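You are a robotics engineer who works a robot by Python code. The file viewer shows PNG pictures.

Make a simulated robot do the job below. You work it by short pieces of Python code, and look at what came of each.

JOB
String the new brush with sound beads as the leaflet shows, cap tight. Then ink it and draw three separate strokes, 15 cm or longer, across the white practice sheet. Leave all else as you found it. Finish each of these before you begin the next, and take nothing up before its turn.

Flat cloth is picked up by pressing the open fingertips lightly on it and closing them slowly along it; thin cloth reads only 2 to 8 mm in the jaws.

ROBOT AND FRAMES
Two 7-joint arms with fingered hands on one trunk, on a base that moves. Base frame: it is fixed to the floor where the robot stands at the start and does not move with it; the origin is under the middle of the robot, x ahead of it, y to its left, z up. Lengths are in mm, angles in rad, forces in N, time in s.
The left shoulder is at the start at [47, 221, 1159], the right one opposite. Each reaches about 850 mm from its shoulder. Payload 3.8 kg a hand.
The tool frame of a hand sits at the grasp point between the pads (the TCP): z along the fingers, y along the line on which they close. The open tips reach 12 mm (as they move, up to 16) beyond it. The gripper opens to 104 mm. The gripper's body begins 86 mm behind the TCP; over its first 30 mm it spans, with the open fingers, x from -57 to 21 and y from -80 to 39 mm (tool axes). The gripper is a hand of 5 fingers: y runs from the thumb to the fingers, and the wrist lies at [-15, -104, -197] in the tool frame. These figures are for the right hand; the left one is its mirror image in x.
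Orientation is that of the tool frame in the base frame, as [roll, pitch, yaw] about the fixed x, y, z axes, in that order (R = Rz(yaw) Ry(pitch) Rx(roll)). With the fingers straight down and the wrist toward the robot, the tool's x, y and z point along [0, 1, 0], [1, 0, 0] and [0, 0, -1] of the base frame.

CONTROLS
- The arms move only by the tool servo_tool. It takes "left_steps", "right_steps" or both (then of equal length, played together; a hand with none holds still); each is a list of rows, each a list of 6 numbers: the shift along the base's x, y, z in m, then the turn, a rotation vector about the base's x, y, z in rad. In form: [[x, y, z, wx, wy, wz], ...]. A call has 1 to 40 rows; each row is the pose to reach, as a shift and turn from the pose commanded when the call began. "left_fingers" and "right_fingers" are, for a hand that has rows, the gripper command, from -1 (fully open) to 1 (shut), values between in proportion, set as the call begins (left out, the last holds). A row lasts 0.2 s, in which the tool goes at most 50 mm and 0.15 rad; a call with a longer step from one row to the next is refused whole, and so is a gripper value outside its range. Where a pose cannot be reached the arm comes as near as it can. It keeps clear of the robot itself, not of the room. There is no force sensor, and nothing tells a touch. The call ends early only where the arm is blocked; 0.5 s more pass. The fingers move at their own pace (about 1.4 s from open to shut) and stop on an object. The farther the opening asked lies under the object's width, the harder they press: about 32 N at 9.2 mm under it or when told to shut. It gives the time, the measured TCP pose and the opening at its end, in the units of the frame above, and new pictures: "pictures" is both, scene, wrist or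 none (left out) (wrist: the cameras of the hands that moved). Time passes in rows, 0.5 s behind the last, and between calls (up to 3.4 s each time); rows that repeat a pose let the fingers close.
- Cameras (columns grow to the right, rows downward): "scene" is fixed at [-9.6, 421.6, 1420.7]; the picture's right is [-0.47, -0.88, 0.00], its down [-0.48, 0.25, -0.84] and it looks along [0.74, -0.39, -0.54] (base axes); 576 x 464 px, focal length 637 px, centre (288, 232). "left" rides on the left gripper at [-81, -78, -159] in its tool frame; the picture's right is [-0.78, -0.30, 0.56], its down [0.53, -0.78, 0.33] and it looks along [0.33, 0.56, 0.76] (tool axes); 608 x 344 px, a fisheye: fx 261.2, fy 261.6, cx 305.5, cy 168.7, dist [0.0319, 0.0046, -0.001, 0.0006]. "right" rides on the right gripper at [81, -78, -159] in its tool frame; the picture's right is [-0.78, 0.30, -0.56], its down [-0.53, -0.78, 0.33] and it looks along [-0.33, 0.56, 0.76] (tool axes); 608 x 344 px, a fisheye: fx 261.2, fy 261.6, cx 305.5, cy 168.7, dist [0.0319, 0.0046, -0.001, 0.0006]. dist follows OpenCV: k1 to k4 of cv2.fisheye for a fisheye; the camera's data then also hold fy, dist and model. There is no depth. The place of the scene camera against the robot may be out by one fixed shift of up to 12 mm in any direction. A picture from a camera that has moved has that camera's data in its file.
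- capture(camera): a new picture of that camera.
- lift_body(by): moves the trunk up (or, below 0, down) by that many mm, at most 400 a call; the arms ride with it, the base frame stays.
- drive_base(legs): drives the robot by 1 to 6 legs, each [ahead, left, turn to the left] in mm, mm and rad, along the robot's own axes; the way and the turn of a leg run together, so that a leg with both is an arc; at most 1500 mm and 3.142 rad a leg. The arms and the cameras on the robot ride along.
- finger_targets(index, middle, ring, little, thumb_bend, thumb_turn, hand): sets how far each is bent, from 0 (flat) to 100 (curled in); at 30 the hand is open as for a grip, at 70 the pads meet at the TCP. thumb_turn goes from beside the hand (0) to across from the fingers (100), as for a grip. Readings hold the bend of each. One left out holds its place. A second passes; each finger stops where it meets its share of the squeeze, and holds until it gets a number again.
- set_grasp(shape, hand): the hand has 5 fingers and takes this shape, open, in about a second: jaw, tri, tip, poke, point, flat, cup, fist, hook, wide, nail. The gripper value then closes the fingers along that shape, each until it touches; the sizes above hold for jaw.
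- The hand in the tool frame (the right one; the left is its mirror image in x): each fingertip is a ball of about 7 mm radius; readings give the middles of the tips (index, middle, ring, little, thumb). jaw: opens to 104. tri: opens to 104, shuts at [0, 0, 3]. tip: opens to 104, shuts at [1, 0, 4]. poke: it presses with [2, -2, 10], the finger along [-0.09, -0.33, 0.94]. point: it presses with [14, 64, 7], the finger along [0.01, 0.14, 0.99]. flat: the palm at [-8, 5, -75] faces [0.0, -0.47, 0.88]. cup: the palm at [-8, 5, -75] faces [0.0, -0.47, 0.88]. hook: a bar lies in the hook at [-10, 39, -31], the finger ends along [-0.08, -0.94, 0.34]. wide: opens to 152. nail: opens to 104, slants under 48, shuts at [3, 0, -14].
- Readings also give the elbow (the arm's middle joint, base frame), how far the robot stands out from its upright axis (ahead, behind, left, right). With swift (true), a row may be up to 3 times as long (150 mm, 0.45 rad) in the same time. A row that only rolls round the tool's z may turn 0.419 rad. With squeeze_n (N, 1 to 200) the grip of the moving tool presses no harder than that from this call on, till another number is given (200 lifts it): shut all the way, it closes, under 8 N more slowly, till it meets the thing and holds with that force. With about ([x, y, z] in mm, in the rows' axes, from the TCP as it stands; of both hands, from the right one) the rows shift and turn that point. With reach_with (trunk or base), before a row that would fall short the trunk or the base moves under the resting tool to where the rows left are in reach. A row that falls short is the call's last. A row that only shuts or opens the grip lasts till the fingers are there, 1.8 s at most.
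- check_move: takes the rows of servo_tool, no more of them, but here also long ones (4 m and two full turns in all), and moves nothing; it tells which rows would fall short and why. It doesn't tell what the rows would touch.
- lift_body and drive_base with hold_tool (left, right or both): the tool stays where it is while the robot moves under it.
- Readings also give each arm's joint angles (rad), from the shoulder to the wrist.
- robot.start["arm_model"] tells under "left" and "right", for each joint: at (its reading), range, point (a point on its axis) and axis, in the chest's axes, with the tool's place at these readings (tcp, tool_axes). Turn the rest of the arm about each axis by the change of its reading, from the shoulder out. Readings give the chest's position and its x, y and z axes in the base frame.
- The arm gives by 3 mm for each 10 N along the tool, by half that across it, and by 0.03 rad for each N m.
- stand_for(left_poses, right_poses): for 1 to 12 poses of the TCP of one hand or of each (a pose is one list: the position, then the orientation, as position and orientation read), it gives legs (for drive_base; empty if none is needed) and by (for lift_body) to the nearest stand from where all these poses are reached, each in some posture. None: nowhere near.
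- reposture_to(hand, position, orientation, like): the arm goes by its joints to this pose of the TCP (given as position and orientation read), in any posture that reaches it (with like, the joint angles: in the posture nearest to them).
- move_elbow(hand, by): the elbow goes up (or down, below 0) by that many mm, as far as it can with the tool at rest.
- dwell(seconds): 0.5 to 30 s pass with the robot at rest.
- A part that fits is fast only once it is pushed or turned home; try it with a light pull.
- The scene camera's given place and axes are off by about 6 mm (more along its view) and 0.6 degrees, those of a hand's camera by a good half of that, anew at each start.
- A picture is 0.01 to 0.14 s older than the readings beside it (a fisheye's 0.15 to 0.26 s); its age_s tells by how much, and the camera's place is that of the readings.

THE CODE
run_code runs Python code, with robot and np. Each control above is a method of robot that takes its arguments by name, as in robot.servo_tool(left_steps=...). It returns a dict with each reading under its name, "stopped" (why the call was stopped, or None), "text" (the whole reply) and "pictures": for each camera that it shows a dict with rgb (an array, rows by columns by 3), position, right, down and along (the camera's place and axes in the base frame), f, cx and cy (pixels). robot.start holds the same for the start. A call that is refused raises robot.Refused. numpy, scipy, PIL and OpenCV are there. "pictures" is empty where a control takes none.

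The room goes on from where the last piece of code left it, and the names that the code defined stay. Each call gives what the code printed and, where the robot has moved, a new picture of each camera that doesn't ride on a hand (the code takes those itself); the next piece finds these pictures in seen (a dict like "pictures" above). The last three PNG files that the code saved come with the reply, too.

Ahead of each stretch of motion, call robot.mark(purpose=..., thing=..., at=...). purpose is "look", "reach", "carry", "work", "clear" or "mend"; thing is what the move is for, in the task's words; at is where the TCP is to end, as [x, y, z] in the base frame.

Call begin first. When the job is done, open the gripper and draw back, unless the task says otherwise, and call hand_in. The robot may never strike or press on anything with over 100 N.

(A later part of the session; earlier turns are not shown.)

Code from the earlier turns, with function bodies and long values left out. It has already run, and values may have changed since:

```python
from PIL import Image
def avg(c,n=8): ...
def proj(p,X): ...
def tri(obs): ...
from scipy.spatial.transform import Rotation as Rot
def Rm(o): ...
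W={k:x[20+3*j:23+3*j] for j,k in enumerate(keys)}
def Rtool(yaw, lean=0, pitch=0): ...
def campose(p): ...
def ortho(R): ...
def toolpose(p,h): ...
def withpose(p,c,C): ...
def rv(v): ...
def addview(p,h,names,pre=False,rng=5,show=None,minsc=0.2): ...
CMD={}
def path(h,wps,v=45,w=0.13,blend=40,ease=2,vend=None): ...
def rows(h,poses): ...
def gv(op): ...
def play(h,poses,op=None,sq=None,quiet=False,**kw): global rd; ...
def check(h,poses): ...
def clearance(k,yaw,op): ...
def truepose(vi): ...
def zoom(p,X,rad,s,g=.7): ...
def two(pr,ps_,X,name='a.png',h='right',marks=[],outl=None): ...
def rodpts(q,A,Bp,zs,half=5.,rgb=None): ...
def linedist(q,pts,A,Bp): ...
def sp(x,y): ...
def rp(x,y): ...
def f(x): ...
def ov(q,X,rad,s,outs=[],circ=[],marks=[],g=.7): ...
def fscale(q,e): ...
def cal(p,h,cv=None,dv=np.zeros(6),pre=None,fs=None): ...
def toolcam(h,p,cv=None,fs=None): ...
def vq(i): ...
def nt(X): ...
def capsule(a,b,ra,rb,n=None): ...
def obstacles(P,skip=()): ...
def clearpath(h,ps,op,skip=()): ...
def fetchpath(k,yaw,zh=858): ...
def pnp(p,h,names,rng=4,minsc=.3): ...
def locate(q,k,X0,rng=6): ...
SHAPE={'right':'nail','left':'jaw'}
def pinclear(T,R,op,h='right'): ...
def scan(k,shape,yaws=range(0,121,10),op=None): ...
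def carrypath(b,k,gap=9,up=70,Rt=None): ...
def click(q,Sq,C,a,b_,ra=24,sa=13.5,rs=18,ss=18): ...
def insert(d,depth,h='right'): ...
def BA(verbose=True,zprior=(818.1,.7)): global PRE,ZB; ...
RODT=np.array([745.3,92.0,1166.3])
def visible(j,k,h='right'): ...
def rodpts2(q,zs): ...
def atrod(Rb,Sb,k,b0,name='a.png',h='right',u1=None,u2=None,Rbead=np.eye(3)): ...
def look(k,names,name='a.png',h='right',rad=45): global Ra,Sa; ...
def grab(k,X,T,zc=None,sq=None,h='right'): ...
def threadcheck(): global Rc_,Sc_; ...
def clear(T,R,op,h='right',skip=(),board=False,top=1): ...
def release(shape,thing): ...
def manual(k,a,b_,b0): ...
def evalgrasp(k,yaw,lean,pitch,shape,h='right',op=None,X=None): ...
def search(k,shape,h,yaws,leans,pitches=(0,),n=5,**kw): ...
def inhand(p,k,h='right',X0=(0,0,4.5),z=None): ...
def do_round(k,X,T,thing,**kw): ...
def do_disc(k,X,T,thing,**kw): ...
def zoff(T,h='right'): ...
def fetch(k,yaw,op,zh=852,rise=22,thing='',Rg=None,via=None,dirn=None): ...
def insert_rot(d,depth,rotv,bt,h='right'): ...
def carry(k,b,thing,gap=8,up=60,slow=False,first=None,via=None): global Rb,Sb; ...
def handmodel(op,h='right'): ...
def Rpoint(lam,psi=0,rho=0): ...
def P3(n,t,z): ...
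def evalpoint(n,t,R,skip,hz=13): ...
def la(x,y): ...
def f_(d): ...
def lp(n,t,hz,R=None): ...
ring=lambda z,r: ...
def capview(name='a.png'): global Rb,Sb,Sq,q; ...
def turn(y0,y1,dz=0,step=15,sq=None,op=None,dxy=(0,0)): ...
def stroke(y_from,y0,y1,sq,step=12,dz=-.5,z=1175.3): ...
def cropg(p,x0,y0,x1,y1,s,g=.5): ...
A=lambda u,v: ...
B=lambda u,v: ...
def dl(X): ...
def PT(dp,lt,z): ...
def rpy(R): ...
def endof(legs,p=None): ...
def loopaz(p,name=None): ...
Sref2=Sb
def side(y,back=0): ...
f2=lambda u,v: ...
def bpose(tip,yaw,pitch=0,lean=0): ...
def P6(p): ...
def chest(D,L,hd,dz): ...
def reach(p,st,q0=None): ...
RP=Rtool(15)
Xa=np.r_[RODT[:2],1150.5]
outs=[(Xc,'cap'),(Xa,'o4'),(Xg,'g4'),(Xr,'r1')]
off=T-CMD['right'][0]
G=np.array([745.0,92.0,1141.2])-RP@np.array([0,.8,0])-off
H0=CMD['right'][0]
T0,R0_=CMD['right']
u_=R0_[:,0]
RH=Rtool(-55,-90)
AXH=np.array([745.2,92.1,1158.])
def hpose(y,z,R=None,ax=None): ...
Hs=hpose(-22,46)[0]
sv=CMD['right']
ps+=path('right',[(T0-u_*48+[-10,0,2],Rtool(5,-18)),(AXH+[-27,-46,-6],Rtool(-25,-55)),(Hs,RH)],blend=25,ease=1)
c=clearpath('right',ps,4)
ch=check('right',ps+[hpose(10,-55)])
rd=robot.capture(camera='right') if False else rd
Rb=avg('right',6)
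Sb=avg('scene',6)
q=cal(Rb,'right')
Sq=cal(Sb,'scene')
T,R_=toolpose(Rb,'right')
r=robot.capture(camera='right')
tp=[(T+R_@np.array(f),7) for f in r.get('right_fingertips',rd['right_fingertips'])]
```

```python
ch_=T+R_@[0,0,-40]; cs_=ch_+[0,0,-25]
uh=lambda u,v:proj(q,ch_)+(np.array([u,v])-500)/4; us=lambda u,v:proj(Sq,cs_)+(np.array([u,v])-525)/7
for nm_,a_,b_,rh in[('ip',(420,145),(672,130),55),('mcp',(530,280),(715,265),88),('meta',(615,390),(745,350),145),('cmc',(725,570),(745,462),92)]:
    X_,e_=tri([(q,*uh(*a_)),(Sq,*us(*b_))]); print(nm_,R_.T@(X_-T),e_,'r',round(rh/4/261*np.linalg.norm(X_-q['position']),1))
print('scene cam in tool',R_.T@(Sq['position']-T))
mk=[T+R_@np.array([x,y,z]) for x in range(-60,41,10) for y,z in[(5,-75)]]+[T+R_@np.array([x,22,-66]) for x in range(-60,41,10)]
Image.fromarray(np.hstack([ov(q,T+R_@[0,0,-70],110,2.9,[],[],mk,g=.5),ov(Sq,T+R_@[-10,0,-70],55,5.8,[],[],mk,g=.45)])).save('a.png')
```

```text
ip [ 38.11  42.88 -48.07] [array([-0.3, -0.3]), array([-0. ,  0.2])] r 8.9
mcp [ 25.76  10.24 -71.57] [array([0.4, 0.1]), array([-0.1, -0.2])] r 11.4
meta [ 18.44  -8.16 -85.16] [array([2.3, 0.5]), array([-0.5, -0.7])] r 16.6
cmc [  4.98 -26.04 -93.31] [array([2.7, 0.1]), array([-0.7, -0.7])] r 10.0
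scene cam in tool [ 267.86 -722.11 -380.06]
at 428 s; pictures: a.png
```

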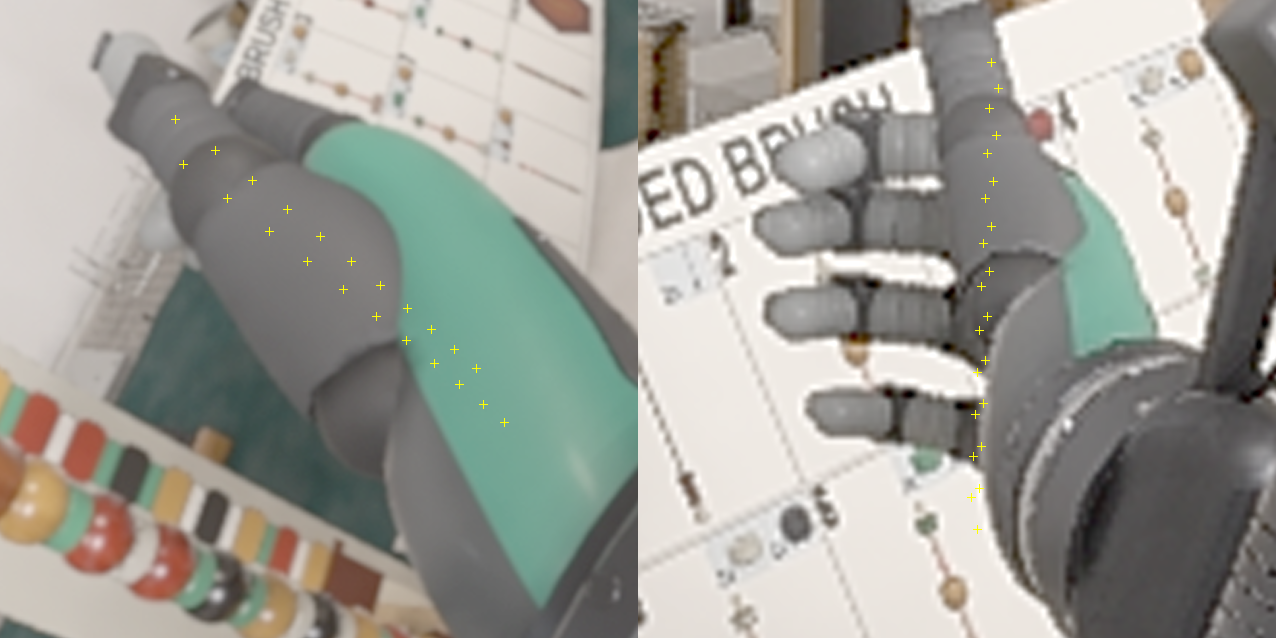

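```python
RG=Rtool(-55,-97); NEST=np.array([745.2,92.1,1138.])
def gpose(y,z,R,dz=0): return (NEST+[0,0,dz]-R@np.array([-10,y,z]),R)
ps=path('right',[gpose(-9,-14,Rtool(-55,-95),3),gpose(0,-36,RG),gpose(10,-49,RG)],v=16,blend=[14,8]); ps+=[ps[-1]]
ch=check('right',ps); print(len(ps),ch[:60]); assert ch.startswith('every')
robot.mark(purpose='reach',thing='brush',at=[*map(float,ps[-1][0])])
r=play('right',ps); print(r['right_fingertips'],r['right_bend'])
def gview(name='a.png',n=4):
    global Rb,Sb,q,Sq,T,R_
    Rb=avg('right',n); Sb=avg('scene',n); q=cal(Rb,'right'); Sq=cal(Sb,'scene'); T,R_=toolpose(Rb,'right')
    tp=[(T+R_@np.array(f),7) for f in rd['right_fingertips']]; mk=[np.r_[RODT[:2],z] for z in (942,1000,1050,1100,1138,1170,1200)]
    Image.fromarray(np.hstack([ov(q,NEST+[0,0,30],90,3.6,[],tp,mk),ov(Sq,NEST+[0,0,0],54,6,[],tp,mk)])).save(name)
gview(); print('brush in tool',R_.T@(NEST-T))
```

```text
10 every row is in reach
right fingertips at the last pose, as 
t=430.3 rows=10 pos=[ 779.2  127.7 1153.9] err=[0.89 0.21 0.  ] rot=[ 1.07  1.22 -1.18] open=39.9 tips=[8.2, 32.9, -15.9],[49.2, 49.2, -42.3] stopped=None
[[8.2, 32.9, -15.9], [-10.1, 37.5, -10.3], [-28.5, 31.3, -16.0], [-46.8, 21.2, -29.8], [49.2, 49.2, -42.3]] [59.0, 53.0, 58.0, 67.0, 76.0, 13.0]
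brush in tool [-11.28   9.41 -49.64]
at 430 s; pictures: scene, a.png
```

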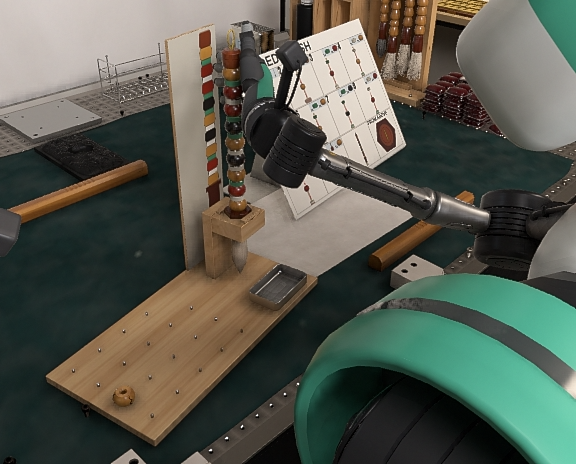

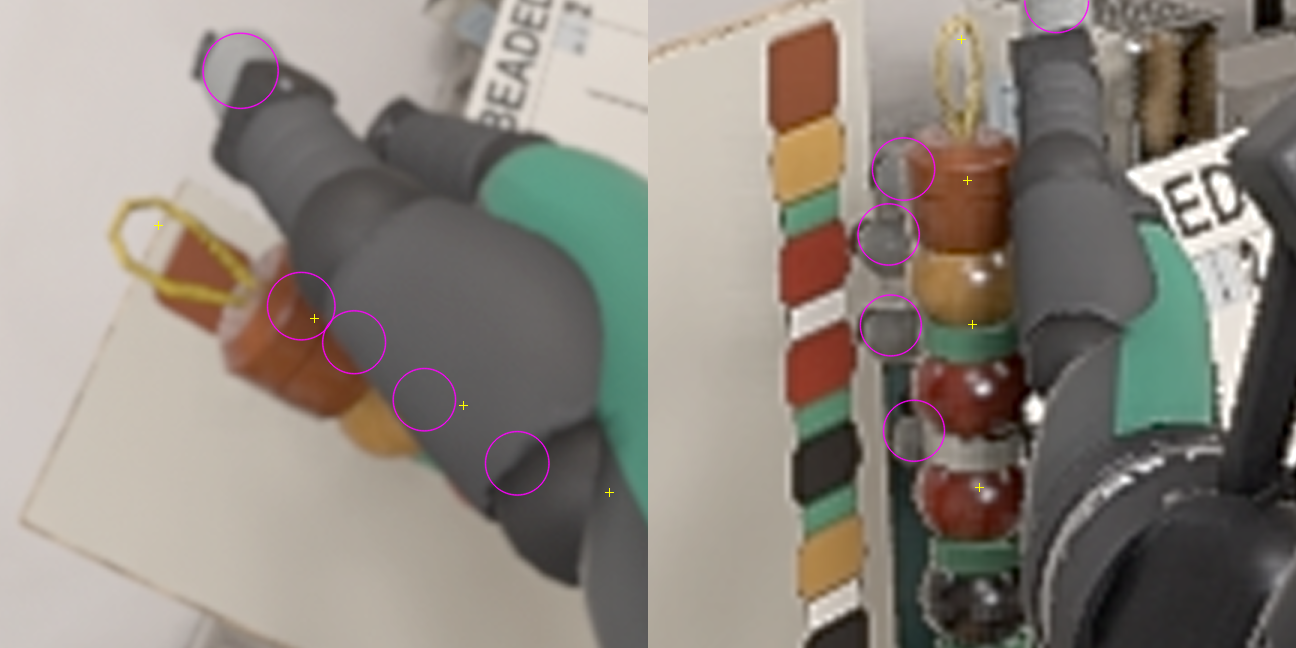

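```python
r=play('right',[tuple(CMD['right'])],op=0,sq=32); print(r['right_fingertips'],r['right_bend'])
gview(); Image.fromarray(ov(Sq,np.r_[RODT[:2],1010],150,3.3,[],[],[np.r_[RODT[:2],z] for z in (822,870,942,1000,1050,1100,1138,1170,1200)])).save('b.png')
```

```text
t=431.7 rows=1 pos=[ 779.5  127.7 1153.8] err=[ 1.19  0.21 -0.1 ] rot=[ 1.46 -3.4  -1.32] open=19.0 tips=[7.8, 12.0, -33.1],[49.7, 48.1, -41.7] stopped=None
[[7.8, 12.0, -33.1], [-10.0, 3.7, -43.3], [-26.7, 7.0, -34.7], [-44.4, 12.2, -35.9], [49.7, 48.1, -41.7]] [81.0, 89.0, 80.0, 75.0, 76.0, 13.0]
at 432 s; pictures: scene, a.png, b.png
```

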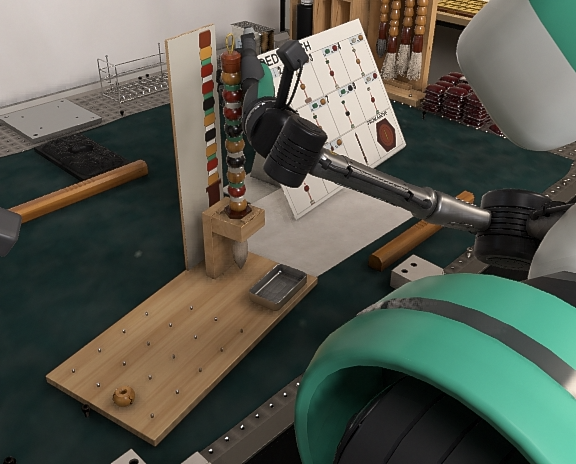

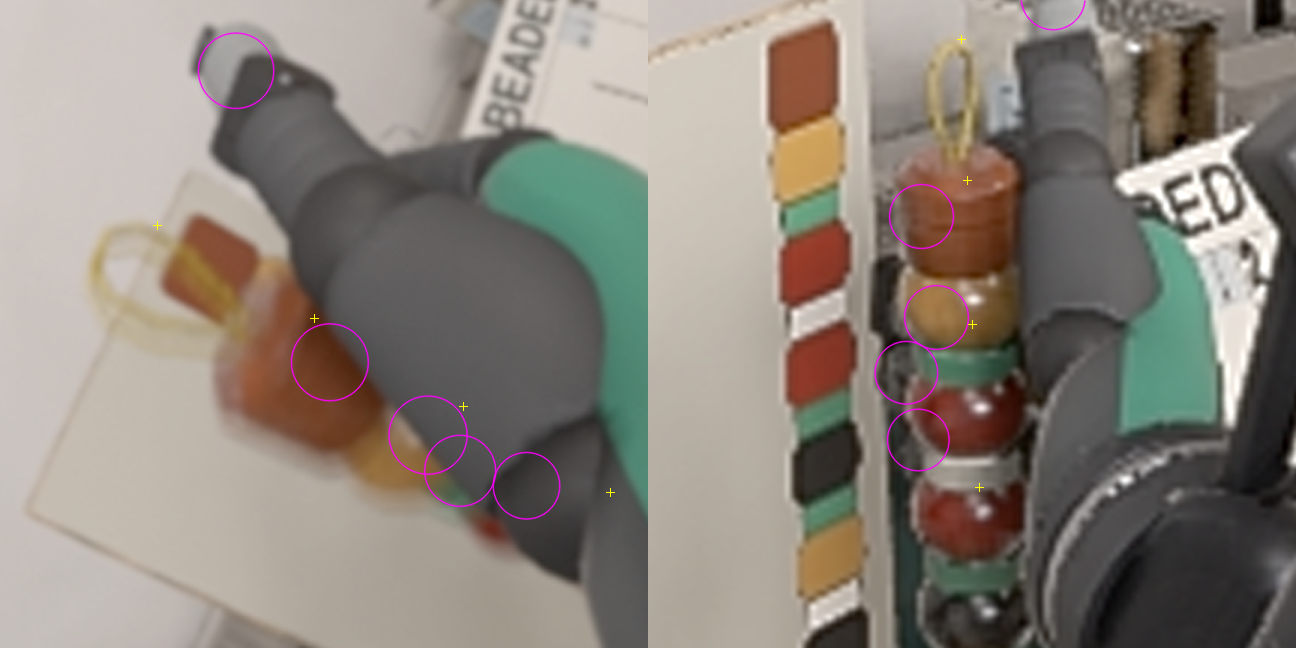

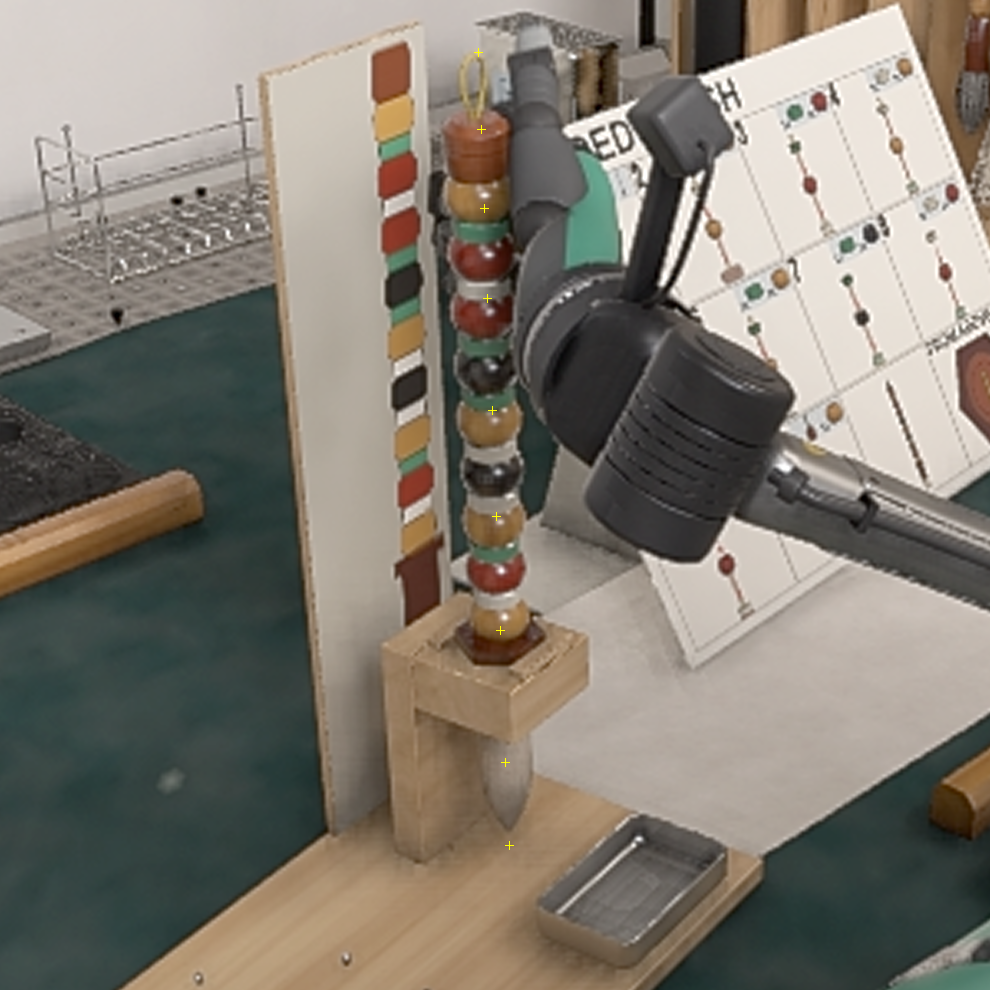

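```python
robot.mark(purpose='mend',thing='brush',at=[*map(float,CMD['right'][0])])
rd=robot.finger_targets(index=52,middle=52,ring=52,little=52,hand='right'); print(rd['right_fingertips'],rd['right_bend'],rd['stopped'])
_=avg('scene',2); gview()
```

```text
[[6.6, 5.2, -22.9], [-10.2, 17.2, -20.0], [-26.9, 11.8, -19.7], [-43.9, 7.2, -26.5], [39.2, 52.8, -43.3]] [79.0, 74.0, 74.0, 74.0, 81.0, 13.0] None
at 434 s; pictures: scene, a.png
```

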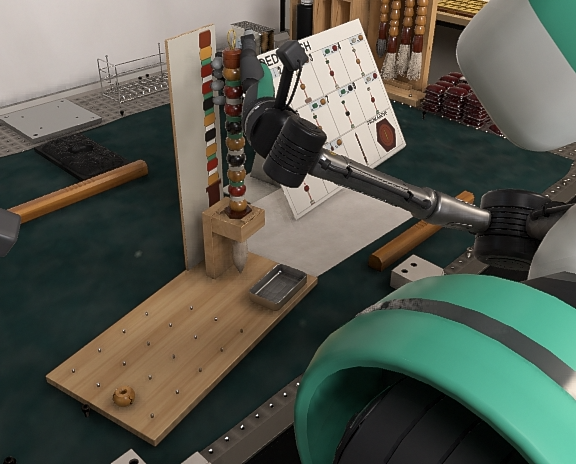

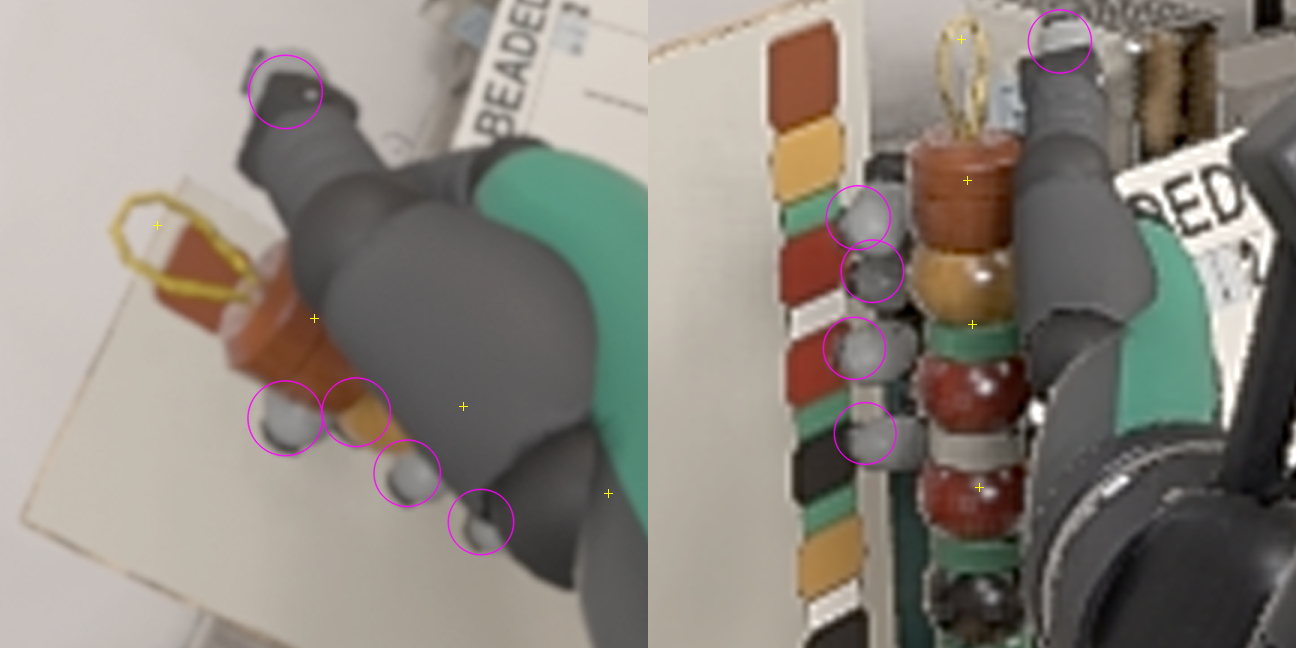

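```python
print(rd['text'][:900])
robot.mark(purpose='reach',thing='brush',at=[*map(float,CMD['right'][0])])
rd=robot.finger_targets(index=100,middle=100,ring=100,little=100,hand='right'); print(rd['right_fingertips'],rd['right_bend'],rd['stopped'],rd['right_position'])
_=avg('scene',2); gview(); Image.fromarray(ov(Sq,np.r_[RODT[:2],1010],150,3.3,[],[],[np.r_[RODT[:2],z] for z in (822,870,942,1000,1050,1100,1138,1170,1200)])).save('b.png')
```

```text
clock: 433.8
left_position: [441.0, 520.6, 1039.7]
left_orientation: [3.139, -0.003, 1.781]
left_opening: 104.9
left_shape: fingers
left_bend: [29.0, 100.0, 100.0, 100.0, 30.0, 95.0]
left_fingertips: [[-14.4, 59.5, 4.0], [8.5, -6.8, -58.2], [24.7, -10.2, -62.8], [37.1, -10.4, -67.1], [-4.4, -60.0, 1.0]]
left_joint angles: [0.143, 1.101, 0.522, 2.169, 1.203, -1.634, 0.274]
left_elbow: [74.7, 522.1, 1035.2]
right_position: [779.1, 127.5, 1154.3]
right_orientation: [0.0, -1.448, -2.534]
right_opening: 46.4
right_shape: fingers
right_bend: [79.0, 74.0, 74.0, 74.0, 81.0, 13.0]
right_fingertips: [[6.6, 5.2, -22.9], [-10.2, 17.2, -20.0], [-26.9, 11.8, -19.7], [-43.9, 7.2, -26.5], [39.2, 52.8, -43.3]]
right_joint angles: [0.96, 0.346, -0.859, 1.854, -0.642, -1.37, 2.733]
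right_elbow: [473.5, -183.2, 976.8]
trunk travel left (down, up): [-232.0, 225.0]
robot x, y, heading: [137.5, 32.2, 0.275]
st
[[5.0, -15.1, -42.5], [-10.7, -8.1, -43.1], [-24.0, -12.9, -44.9], [-38.6, -13.5, -52.5], [39.7, 52.8, -43.5]] [92.0, 91.0, 90.0, 91.0, 81.0, 10.0] None [781.9, 126.6, 1157.0]
at 436 s; pictures: scene, a.png, b.png
```

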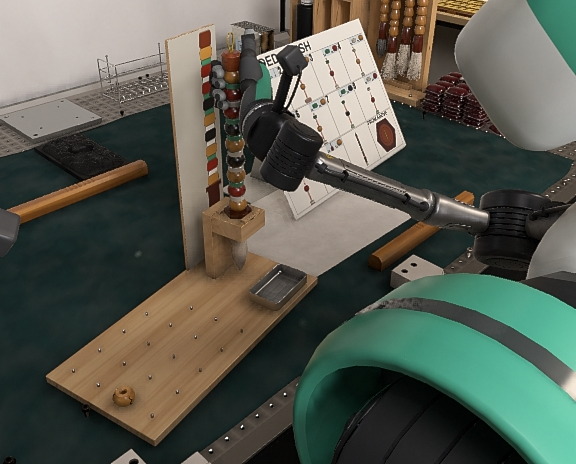

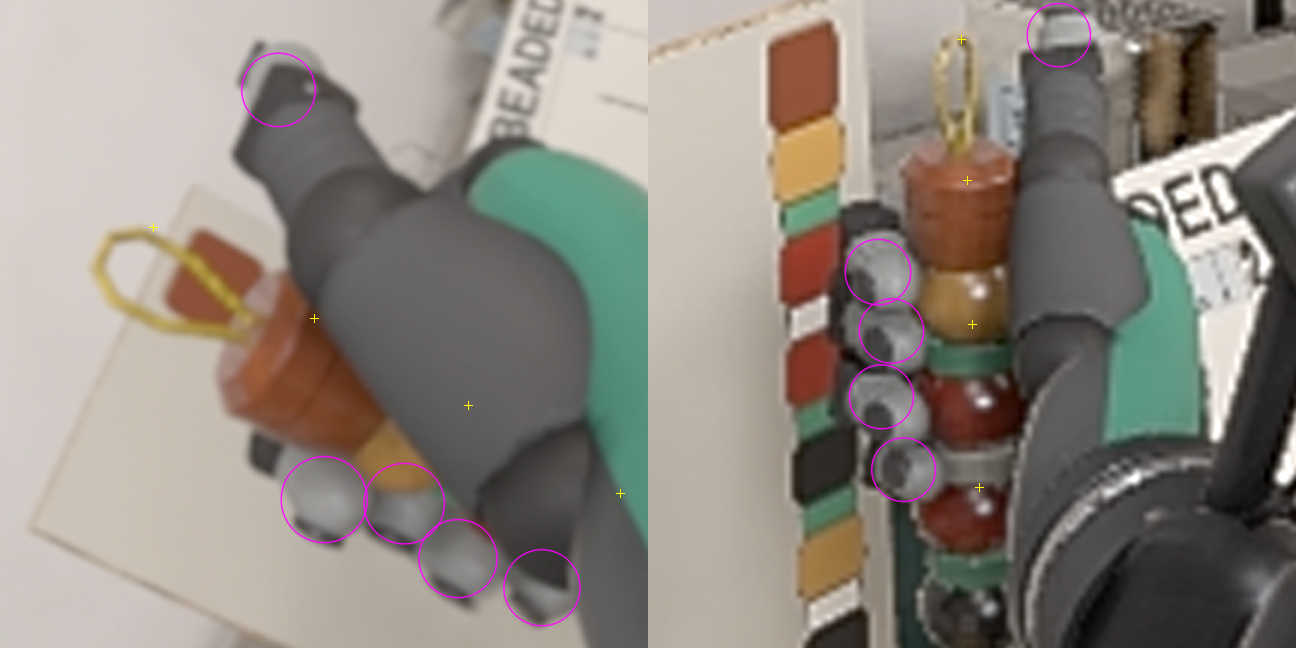

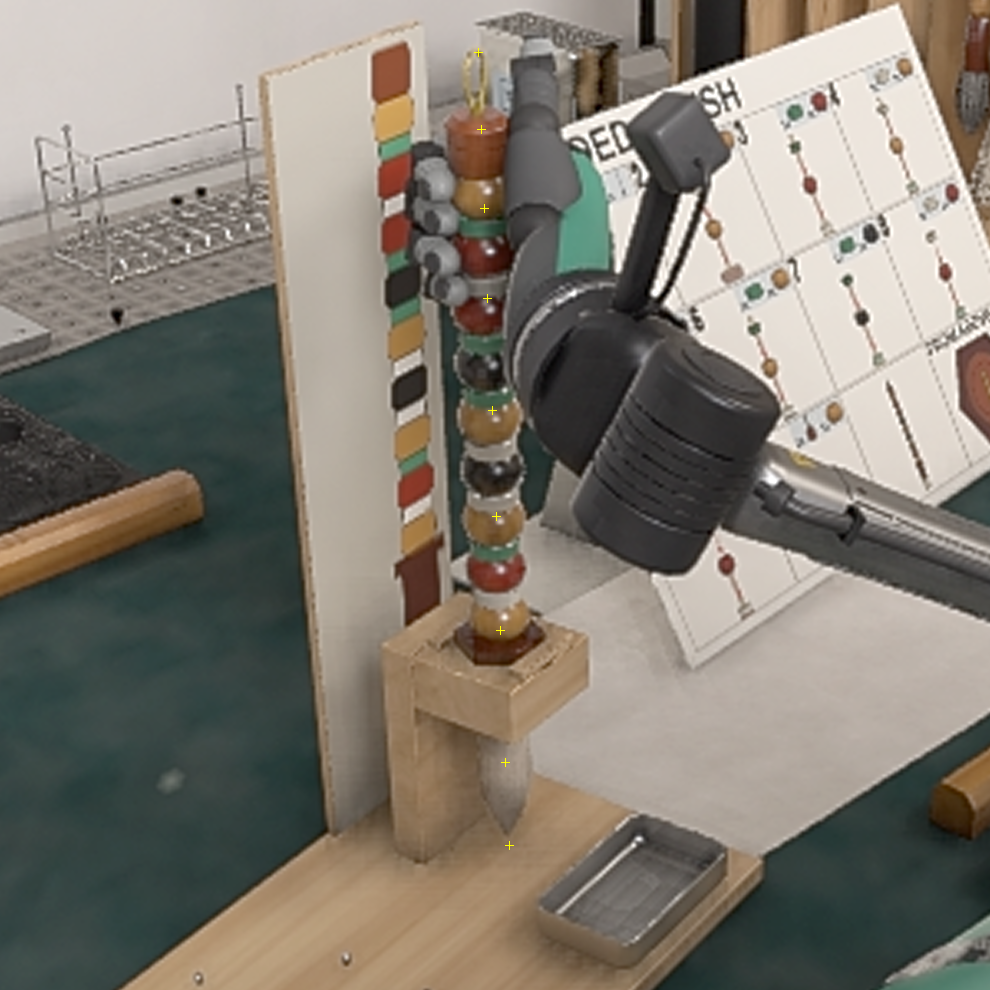

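```python
Tm=np.array(rd['right_position']); Rm_=Rm(rd['right_orientation']); er=Rot.from_matrix(Rm_@CMD['right'][1].T).as_rotvec()
print('pos err',Tm-CMD['right'][0],'rot err deg',np.degrees(er),'in tool',np.degrees(Rm_.T@er))
u1=proj(q,NEST+[0,0,30])+(np.array([248,325])-324)/3.6; u2=proj(Sq,NEST)+(np.array([960,150])-[972,324])/6
Xl,e=tri([(q,*u1),(Sq,*u2)]); print(Xl,e); top_t=R_.T@(Xl-T); bot_t=R_.T@(np.r_[RODT[:2],930]-T); print(top_t,bot_t,(top_t-bot_t)/np.linalg.norm(top_t-bot_t))
print('grip point err',Tm+Rm_@[-15,2,-58]-(CMD['right'][0]+CMD['right'][1]@[-15,2,-58]),'flange err',Tm+Rm_@bot_t-(CMD['right'][0]+CMD['right'][1]@bot_t))
print(rd['text'][-420:])
```

```text
pos err [ 3.59 -0.89  3.1 ] rot err deg [ 0.64 -1.47 -0.21] in tool [-0.17  1.58 -0.34]
[ 733.74   98.16 1181.01] [array([0.8, 0.7]), array([ 0. , -0.4])]
[ 32.16  -2.09 -52.15] [-216.47    7.31  -87.87] [ 0.99 -0.04  0.14]
grip point err [ 4.06 -0.47  1.59] flange err [9.28 1.81 1.56]
9, -44.9], [-38.6, -13.5, -52.5], [39.7, 52.8, -43.5]]
right_joint angles: [0.96, 0.346, -0.864, 1.84, -0.672, -1.356, 2.761]
right_elbow: [473.9, -182.0, 975.1]
trunk travel left (down, up): [-232.0, 225.0]
robot x, y, heading: [137.6, 32.2, 0.275]
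stands out: [646.0, 372.0, 562.0, 369.0]
chest position: [142.3, 32.7, 1158.5]
chest axes: [[0.9544, 0.2666, -0.1342], [-0.269, 0.9631, -0.0002], [0.1292, 0.0363, 0.991]]
at 436 s; pictures: none, as the robot has not moved
```

```python
def align(a,b):
    a=a/np.linalg.norm(a); c=np.cross(a,b); s=np.linalg.norm(c); return rv(c/s*np.arctan2(s,a@b))
ax_t=(top_t-bot_t); ax_t/=np.linalg.norm(ax_t); grip_t=top_t-ax_t*45
ax_t2=rv(np.radians([0,-1.3,0]))@ax_t; print(ax_t,ax_t2)
Rn=align(Rm_@ax_t2,np.array([0,0,1.]))@Rm_; offc=T-Tm
Tn=np.array([745.2,92.1,1136+5.])-Rn@grip_t-offc-np.array([.9,.2,0]); print(Tn,Tn-CMD['right'][0],np.degrees(Rot.from_matrix(Rn@CMD['right'][1].T).as_rotvec()),offc)
robot.mark(purpose='carry',thing='brush',at=[745.,92.,1280.])
ps=path('right',[(Tn,Rn)],v=6,w=.03); r=play('right',ps+[ps[-1]]); print(r['right_fingertips'],r['right_bend'])
gview(); Image.fromarray(ov(Sq,np.r_[RODT[:2],1010],150,3.3,[],[],[np.r_[RODT[:2],z] for z in (822,870,942,1000,1050,1100,1138,1170,1200)])).save('b.png')
```

```text
[ 0.99 -0.04  0.14] [ 0.99 -0.04  0.14]
[ 790.84  121.41 1160.99] [12.54 -6.07  7.1 ] [ 0.64 -1.47 -0.21] [-0.35  2.23  0.95]
t=437.6 rows=6 pos=[ 793.1  122.  1159.6] err=[ 2.26  0.59 -1.39] rot=[ 20.96 -11.03   0.88] open=61.4 tips=[5.0, -15.0, -45.3],[38.3, 53.3, -44.8] stopped=None
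[[5.0, -15.0, -45.3], [-10.3, -12.8, -48.1], [-23.6, -18.2, -55.0], [-36.4, -13.1, -55.9], [38.3, 53.3, -44.8]] [93.0, 95.0, 95.0, 93.0, 81.0, 10.0]
at 438 s; pictures: scene, a.png, b.png
```

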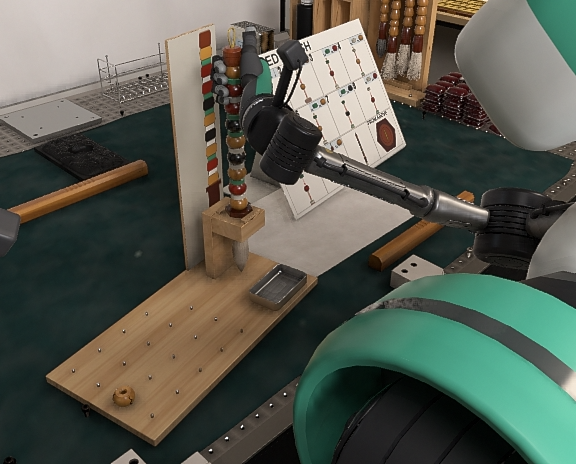

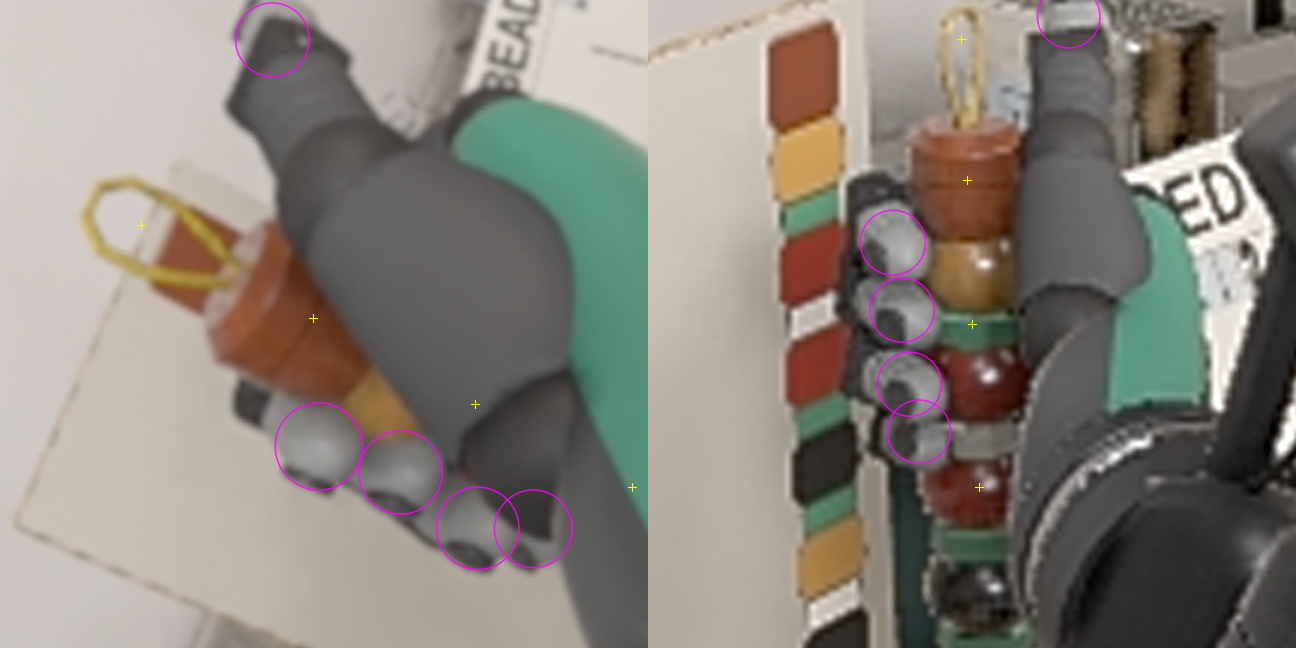

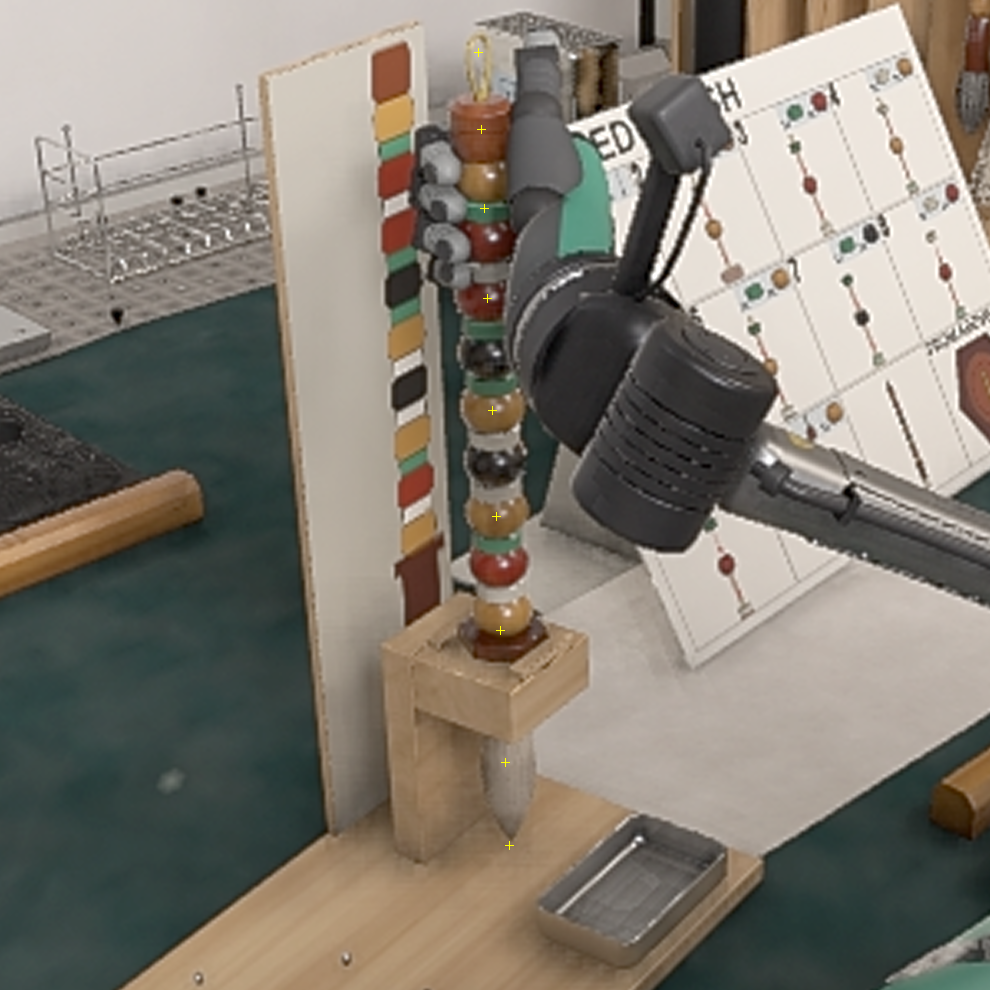

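```python
RV=lambda v:Rot.from_rotvec(v).as_matrix()
def about(pt_t,rotv,shift=(0,0,0)):
    T0,R0_=CMD['right']; C=T0+R0_@pt_t; Rn=RV(rotv)@R0_; return (C+np.array(shift)-Rn@pt_t,Rn)
g_t=np.array([-10,0,-59.]); w_=np.array([21,-11,0.]); w_/=np.linalg.norm(w_)
p_=about(g_t,w_*np.radians(3),(0,0,3)); ps=path('right',[p_],v=6,w=.02); r=play('right',ps+[ps[-1]]); print(r['right_fingertips'],r['right_bend'])
gview(); Image.fromarray(ov(Sq,np.r_[RODT[:2],1010],150,3.3,[],[],[np.r_[RODT[:2],z] for z in (822,870,942,1000,1050,1100,1138,1170,1200)])).save('b.png')
```

```text
t=439.1 rows=6 pos=[ 794.2  120.3 1165.3] err=[ 3.84 -0.19 -1.31] rot=[ -1.78 -17.81   5.68] open=60.7 tips=[5.4, -14.3, -45.9],[39.1, 53.7, -45.3] stopped=None
[[5.4, -14.3, -45.9], [-9.2, -12.7, -51.6], [-24.0, -15.9, -56.7], [-36.5, -13.9, -55.4], [39.1, 53.7, -45.3]] [94.0, 96.0, 96.0, 93.0, 81.0, 11.0]
at 439 s; pictures: scene, a.png, b.png
```

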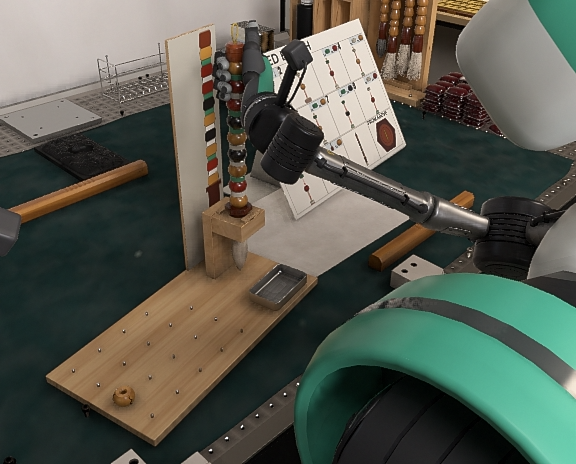

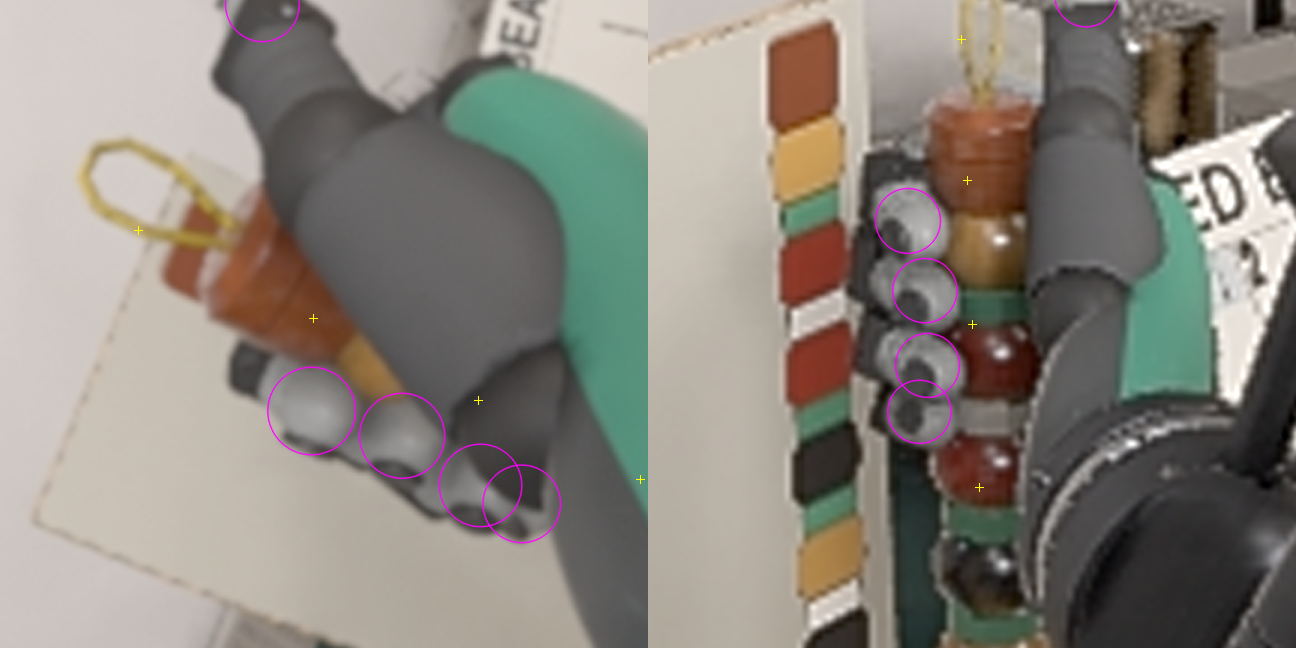

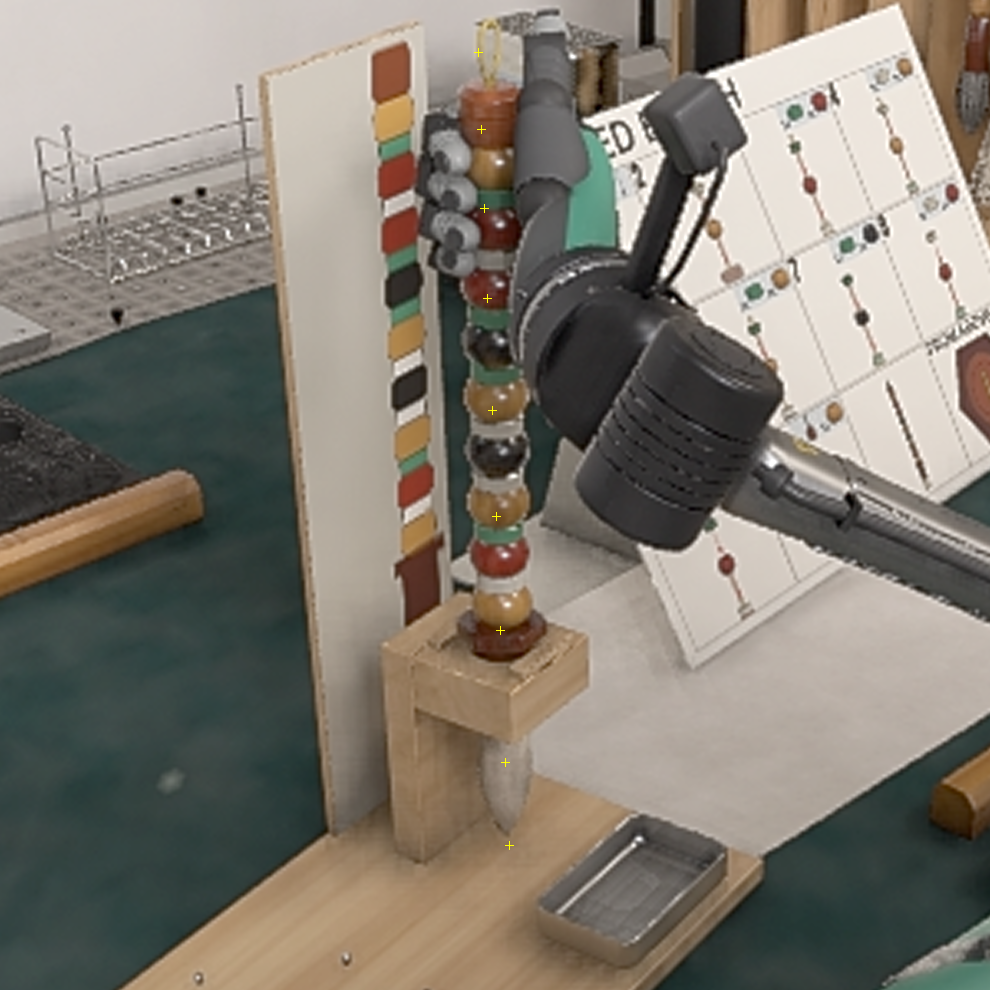

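```python
p1=about(g_t,np.radians([-.3,-1.5,0]),(0,2,5))
ps=path('right',[p1],v=6,w=.014,ease=0); sv=CMD['right']; CMD['right']=list(ps[-1])
ps+=path('right',[(p1[0]+[0,0,135],p1[1])],v=16,ease=2); CMD['right']=sv; ps+=[ps[-1]]
ch=check('right',ps); print(len(ps),ch[:80]); assert ch.startswith('every')
r=play('right',ps); print(r['right_fingertips'],r['right_bend'])
Rb=avg('right',4); Sb=avg('scene',8); q=cal(Rb,'right'); Sq=cal(Sb,'scene'); T,R_=toolpose(Rb,'right')
Image.fromarray(ov(Sq,np.r_[RODT[:2],1060],130,3.8,[],[],[np.r_[RODT[:2],z] for z in (935,965,1000,1050,1085,1138,1170,1200)])).save('b.png')
Image.fromarray(cropg(Rb,0,0,608,344,2,.8)).save('a.png'); Image.fromarray(ov(Sq,np.r_[RODT[:2],950],32,12)).save('c.png')
```

```text
14 every row is in reach
right fingertips at the last pose, as now bent (base frame
t=442.2 rows=14 pos=[ 793.   121.5 1308.7] err=[ 3.21 -1.1   1.06] rot=[ 2.54  2.79 -0.72] open=59.2 tips=[5.2, -11.4, -47.5],[40.4, 54.7, -45.6] stopped=None
[[5.2, -11.4, -47.5], [-8.5, -11.9, -53.3], [-24.2, -13.9, -59.7], [-36.5, -13.9, -55.4], [40.4, 54.7, -45.6]] [94.0, 97.0, 98.0, 93.0, 81.0, 11.0]
at 442 s; pictures: scene, b.png, a.png, c.png
```

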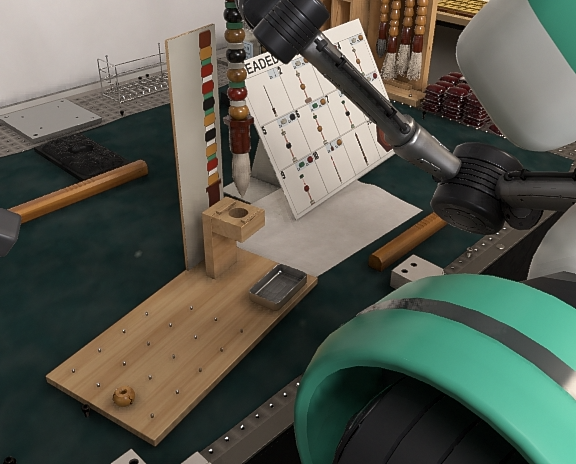

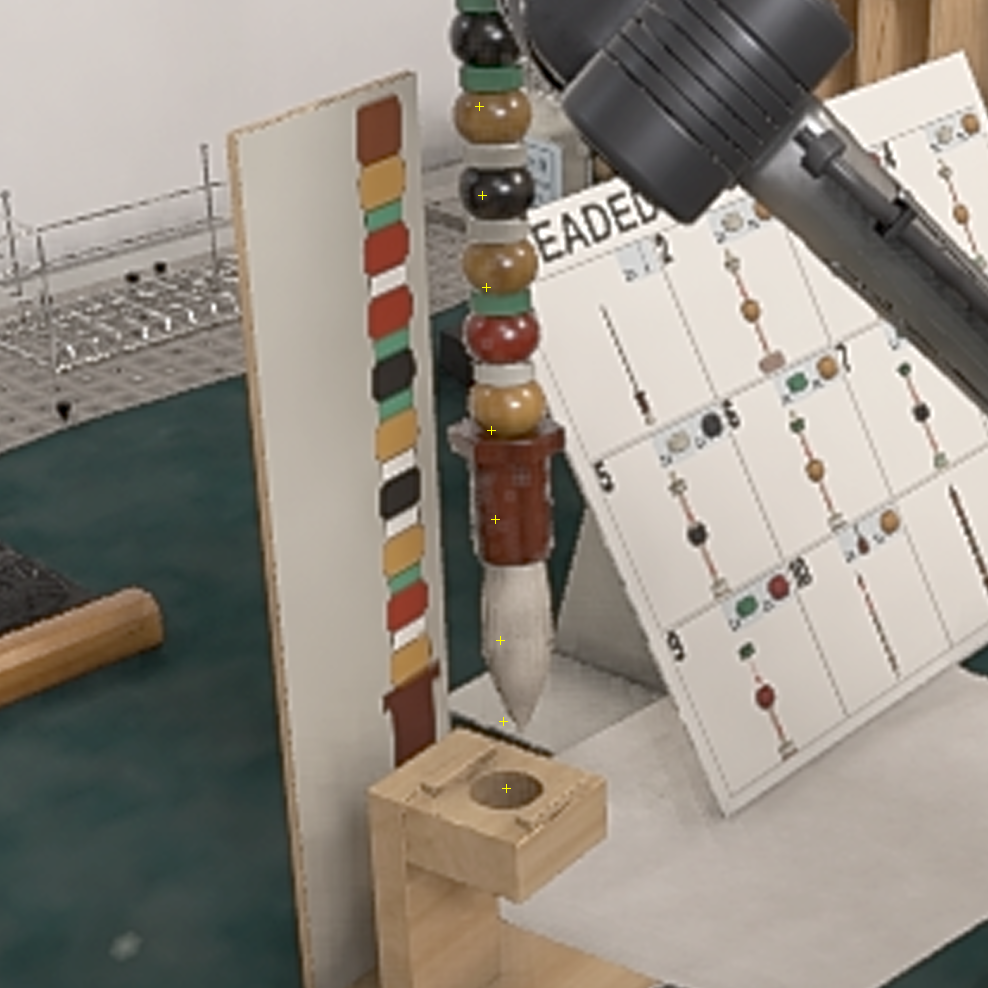

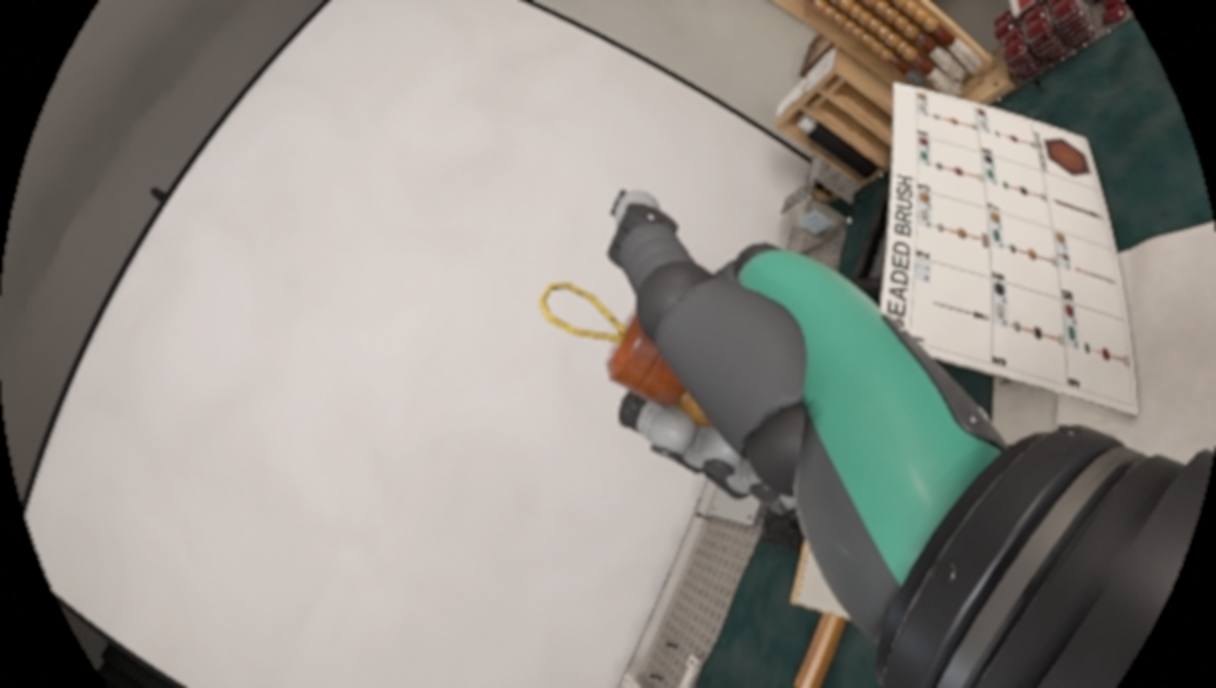

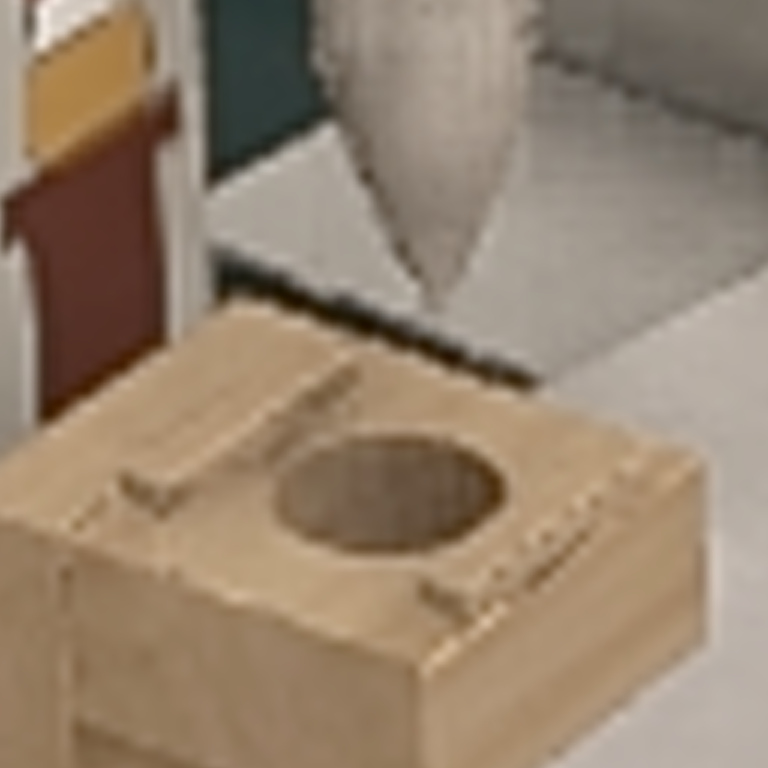

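```python
Sr=cal(Sref2,'scene')
BZ={1:950.5,3:975.5,5:1000.5,7:1025.5,9:1050.5,11:1075.5,13:1100.5,15:1125.5,17:1150.5}; BK={1:'o4',3:'r1',5:'o4',7:'k1',9:'o4',11:'k1',13:'r1',15:'r1',17:'o4'}
print([k for k in W]); 
mk=[np.r_[RODT[:2],z] for z in (820,825,830,835,850,870,890)]
Image.fromarray(ov(Sr,np.r_[RODT[:2],850],26,14,[],[],mk)).save('a.png')
Image.fromarray(ov(Sr,np.r_[RODT[:2],1055],80,6,[(np.r_[RODT[:2],z],'o4') for z in BZ.values()])).save('b.png')
```

```text
['o1', 'oX', 'o2', 'o3', 'o4', 'r1', 'r2', 'r3', 'k1', 'k2', 'g1', 'g2', 'g3', 'g4', 'w1', 'w2', 'w3', 'cap', 'c_nl', 'c_fl', 'c_nr', 'tip', 'blkR_h1', 'blkR_h2', 'w4']
at 442 s; pictures: a.png, b.png
```

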